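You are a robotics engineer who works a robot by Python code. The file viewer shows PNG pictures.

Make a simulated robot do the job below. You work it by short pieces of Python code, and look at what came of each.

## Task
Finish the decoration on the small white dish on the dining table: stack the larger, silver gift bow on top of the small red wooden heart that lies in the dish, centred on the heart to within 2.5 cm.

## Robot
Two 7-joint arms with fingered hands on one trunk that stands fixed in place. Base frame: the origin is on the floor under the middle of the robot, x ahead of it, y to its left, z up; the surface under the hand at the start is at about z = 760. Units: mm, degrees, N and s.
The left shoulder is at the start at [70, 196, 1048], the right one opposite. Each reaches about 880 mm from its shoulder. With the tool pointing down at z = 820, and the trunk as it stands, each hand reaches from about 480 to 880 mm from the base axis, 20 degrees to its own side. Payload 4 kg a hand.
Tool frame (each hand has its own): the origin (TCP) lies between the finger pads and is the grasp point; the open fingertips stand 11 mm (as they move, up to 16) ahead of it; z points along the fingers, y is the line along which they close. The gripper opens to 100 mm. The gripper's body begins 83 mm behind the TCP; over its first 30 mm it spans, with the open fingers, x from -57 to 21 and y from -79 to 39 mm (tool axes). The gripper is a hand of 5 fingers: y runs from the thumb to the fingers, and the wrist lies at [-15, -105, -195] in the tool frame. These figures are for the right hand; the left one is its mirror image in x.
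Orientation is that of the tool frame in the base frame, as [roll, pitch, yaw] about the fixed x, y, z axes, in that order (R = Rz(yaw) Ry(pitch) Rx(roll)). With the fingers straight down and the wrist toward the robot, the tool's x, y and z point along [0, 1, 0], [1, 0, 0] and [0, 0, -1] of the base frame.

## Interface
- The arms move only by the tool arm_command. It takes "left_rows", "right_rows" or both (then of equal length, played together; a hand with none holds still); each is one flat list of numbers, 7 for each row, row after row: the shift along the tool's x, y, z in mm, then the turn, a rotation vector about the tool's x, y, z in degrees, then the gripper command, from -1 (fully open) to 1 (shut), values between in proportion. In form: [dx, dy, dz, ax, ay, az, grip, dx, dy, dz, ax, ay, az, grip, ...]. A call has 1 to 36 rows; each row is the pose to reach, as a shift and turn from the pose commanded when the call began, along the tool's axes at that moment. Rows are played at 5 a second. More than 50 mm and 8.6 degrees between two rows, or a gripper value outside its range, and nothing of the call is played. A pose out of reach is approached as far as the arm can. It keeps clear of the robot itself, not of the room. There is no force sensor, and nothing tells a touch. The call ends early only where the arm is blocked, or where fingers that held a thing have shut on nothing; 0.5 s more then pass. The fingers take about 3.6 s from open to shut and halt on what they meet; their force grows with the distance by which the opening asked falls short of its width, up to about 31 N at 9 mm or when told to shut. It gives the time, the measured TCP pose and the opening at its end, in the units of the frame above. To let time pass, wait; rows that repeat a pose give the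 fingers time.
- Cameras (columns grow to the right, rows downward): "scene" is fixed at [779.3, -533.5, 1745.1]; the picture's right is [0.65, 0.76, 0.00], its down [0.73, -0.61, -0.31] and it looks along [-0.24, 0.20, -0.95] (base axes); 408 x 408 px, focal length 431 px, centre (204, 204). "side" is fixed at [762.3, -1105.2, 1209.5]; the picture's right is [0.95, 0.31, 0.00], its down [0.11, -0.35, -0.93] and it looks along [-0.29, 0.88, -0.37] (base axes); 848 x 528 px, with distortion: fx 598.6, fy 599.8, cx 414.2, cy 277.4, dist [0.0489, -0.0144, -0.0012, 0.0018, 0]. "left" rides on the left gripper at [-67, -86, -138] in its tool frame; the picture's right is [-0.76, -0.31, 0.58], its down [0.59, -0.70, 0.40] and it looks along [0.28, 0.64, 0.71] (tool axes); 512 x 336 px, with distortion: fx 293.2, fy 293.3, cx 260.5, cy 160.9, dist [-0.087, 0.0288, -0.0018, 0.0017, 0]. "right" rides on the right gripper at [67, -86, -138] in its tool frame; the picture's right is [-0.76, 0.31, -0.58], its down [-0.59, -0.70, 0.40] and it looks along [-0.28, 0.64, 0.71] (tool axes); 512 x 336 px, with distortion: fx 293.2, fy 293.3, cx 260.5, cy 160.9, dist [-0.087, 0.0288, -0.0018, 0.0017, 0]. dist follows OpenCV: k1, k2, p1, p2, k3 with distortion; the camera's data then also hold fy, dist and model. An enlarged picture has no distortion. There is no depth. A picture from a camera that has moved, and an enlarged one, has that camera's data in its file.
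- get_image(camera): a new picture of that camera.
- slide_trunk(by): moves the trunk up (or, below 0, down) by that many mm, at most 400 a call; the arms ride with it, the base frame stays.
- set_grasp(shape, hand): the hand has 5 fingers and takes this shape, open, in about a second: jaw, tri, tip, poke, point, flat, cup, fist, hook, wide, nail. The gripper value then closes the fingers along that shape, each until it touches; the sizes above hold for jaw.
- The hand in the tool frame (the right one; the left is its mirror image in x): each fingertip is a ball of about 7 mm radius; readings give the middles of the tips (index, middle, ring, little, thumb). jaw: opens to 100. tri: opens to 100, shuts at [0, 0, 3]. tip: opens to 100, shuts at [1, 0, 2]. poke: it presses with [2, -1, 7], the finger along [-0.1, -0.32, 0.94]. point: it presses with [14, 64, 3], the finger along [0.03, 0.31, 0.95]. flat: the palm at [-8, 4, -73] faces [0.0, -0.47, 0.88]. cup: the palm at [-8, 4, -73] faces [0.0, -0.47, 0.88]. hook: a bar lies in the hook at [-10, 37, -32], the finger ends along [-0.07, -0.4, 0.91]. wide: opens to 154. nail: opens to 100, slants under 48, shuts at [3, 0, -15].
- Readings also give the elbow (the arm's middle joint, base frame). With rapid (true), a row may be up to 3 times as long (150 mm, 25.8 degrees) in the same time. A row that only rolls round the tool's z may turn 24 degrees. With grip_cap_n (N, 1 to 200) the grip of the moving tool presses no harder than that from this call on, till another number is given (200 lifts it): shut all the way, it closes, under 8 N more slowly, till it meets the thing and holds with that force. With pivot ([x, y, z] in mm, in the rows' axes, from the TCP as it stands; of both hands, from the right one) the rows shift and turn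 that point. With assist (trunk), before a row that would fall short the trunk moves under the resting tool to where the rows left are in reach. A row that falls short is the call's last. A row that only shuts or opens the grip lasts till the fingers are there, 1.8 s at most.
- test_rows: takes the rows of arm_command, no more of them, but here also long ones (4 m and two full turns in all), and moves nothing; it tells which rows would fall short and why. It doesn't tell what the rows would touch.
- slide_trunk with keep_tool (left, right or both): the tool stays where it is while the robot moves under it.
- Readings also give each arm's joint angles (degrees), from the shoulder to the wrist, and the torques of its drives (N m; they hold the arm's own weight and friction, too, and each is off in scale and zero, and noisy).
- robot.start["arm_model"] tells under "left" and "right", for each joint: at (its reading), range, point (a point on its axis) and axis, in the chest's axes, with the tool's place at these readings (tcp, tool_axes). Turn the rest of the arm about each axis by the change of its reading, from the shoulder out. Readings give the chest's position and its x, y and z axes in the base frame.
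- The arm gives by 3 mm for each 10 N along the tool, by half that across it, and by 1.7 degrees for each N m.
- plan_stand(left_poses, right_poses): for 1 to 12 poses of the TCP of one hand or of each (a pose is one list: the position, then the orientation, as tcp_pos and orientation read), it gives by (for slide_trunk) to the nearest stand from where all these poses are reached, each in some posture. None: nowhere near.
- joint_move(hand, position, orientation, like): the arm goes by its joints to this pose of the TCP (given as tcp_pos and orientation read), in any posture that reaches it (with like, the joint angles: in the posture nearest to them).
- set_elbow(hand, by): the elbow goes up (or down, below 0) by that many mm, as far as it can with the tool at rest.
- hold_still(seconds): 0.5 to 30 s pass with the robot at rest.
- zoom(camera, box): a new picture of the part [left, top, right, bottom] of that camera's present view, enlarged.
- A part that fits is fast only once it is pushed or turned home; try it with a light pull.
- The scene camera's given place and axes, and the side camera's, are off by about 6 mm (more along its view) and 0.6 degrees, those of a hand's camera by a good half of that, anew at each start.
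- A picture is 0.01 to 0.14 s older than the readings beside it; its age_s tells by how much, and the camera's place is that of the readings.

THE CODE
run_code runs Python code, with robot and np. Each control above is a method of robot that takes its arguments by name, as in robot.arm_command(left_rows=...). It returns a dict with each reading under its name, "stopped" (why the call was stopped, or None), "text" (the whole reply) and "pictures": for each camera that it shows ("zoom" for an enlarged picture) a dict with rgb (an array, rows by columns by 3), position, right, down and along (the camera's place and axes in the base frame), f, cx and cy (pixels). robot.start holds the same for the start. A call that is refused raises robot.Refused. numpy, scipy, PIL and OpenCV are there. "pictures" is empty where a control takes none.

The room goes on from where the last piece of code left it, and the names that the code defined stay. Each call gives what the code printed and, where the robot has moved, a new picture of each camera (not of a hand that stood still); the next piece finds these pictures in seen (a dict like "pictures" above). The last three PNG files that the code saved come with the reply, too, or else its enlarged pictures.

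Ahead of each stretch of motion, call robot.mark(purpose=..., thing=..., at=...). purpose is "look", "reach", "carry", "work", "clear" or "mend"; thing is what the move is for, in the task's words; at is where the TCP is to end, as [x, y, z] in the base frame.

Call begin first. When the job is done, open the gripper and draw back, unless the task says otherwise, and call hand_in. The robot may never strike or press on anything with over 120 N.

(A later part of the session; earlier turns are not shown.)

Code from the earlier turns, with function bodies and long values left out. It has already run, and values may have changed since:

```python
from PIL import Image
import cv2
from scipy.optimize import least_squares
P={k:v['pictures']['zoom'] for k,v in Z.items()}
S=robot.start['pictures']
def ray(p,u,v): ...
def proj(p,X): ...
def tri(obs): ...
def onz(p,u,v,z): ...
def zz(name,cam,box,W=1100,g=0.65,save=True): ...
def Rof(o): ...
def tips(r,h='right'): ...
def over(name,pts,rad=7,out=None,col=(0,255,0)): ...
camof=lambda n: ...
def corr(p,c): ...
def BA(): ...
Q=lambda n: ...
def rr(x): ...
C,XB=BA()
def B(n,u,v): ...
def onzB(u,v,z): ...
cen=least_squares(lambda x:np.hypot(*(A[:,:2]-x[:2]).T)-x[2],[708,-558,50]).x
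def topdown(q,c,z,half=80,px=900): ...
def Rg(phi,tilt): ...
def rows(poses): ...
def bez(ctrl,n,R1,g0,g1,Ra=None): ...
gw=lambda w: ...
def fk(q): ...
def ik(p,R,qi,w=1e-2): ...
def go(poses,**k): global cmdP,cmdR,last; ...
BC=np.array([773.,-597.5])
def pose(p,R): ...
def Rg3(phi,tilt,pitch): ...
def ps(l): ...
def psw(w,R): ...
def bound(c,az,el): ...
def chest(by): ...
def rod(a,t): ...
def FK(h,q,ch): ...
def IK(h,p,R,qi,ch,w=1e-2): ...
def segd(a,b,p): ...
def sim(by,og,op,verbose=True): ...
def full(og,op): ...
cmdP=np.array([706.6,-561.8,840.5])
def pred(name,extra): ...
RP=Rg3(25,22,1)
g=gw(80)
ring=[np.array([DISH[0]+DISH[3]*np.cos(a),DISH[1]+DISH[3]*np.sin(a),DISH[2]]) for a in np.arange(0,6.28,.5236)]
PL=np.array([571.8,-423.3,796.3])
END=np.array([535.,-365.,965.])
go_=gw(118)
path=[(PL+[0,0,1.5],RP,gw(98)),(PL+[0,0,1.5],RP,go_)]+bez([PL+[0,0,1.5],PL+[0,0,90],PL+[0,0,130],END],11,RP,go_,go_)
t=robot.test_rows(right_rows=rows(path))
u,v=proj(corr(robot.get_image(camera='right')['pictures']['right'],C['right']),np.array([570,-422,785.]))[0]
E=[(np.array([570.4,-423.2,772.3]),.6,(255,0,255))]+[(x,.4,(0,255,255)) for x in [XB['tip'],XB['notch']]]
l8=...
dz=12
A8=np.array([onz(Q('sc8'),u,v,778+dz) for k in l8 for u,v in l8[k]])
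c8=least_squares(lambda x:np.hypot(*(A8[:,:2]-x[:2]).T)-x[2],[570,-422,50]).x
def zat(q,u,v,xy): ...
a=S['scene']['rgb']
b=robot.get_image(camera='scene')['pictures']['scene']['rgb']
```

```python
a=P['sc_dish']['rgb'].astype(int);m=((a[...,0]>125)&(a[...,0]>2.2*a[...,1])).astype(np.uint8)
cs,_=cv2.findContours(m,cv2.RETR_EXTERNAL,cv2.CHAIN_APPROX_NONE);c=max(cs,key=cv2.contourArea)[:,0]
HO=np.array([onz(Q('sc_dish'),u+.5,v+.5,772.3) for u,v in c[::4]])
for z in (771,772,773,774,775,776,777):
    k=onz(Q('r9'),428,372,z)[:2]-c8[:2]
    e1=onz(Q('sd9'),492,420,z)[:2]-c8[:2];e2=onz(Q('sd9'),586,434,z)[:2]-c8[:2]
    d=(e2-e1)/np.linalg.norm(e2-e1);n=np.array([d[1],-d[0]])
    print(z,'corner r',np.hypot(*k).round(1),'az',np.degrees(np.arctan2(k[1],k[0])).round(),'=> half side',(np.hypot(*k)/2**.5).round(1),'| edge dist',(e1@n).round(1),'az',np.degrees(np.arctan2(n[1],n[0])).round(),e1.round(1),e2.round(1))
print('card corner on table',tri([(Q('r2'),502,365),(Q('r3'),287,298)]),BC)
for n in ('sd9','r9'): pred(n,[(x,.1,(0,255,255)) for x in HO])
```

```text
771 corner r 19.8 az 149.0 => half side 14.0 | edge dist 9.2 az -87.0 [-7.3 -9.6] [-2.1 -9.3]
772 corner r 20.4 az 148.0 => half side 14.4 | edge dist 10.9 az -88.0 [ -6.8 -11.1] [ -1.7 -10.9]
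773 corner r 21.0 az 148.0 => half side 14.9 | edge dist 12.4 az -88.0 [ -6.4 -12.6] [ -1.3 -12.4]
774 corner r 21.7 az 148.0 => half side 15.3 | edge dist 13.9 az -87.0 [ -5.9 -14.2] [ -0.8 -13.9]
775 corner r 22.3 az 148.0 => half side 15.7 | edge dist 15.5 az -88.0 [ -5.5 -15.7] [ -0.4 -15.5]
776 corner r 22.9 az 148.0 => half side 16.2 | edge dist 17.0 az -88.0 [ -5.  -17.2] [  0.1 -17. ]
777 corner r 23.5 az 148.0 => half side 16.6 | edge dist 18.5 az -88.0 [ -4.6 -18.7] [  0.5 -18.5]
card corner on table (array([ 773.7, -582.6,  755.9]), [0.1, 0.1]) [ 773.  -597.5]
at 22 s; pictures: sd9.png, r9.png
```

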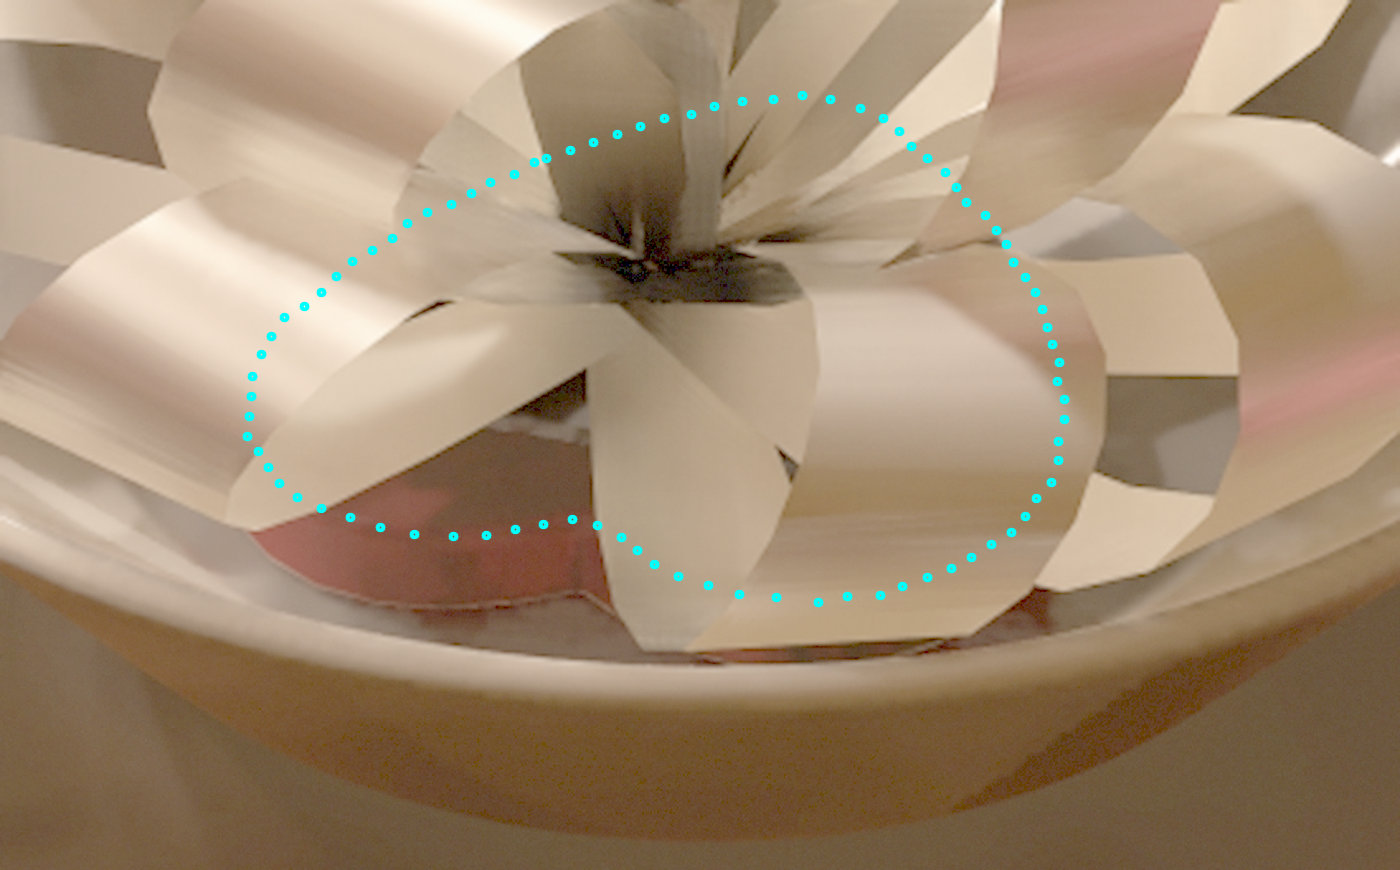

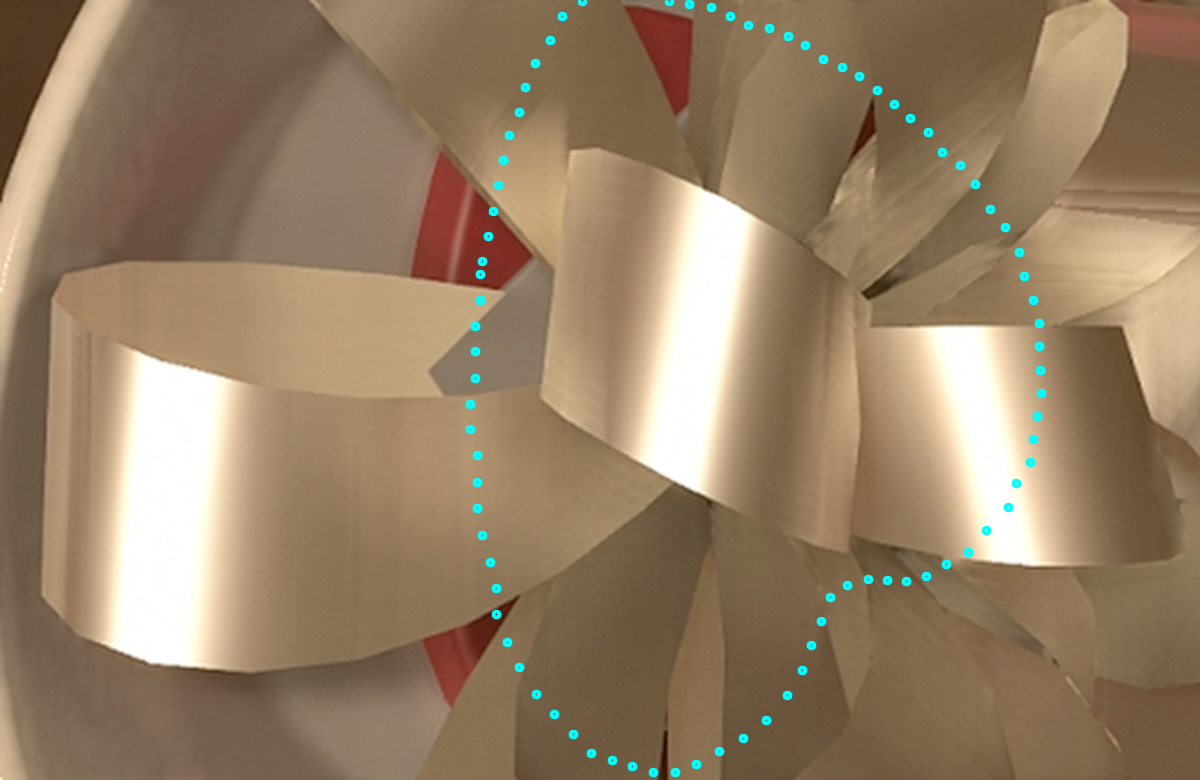

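Request:
hand_in()

```text
Handed in.
```

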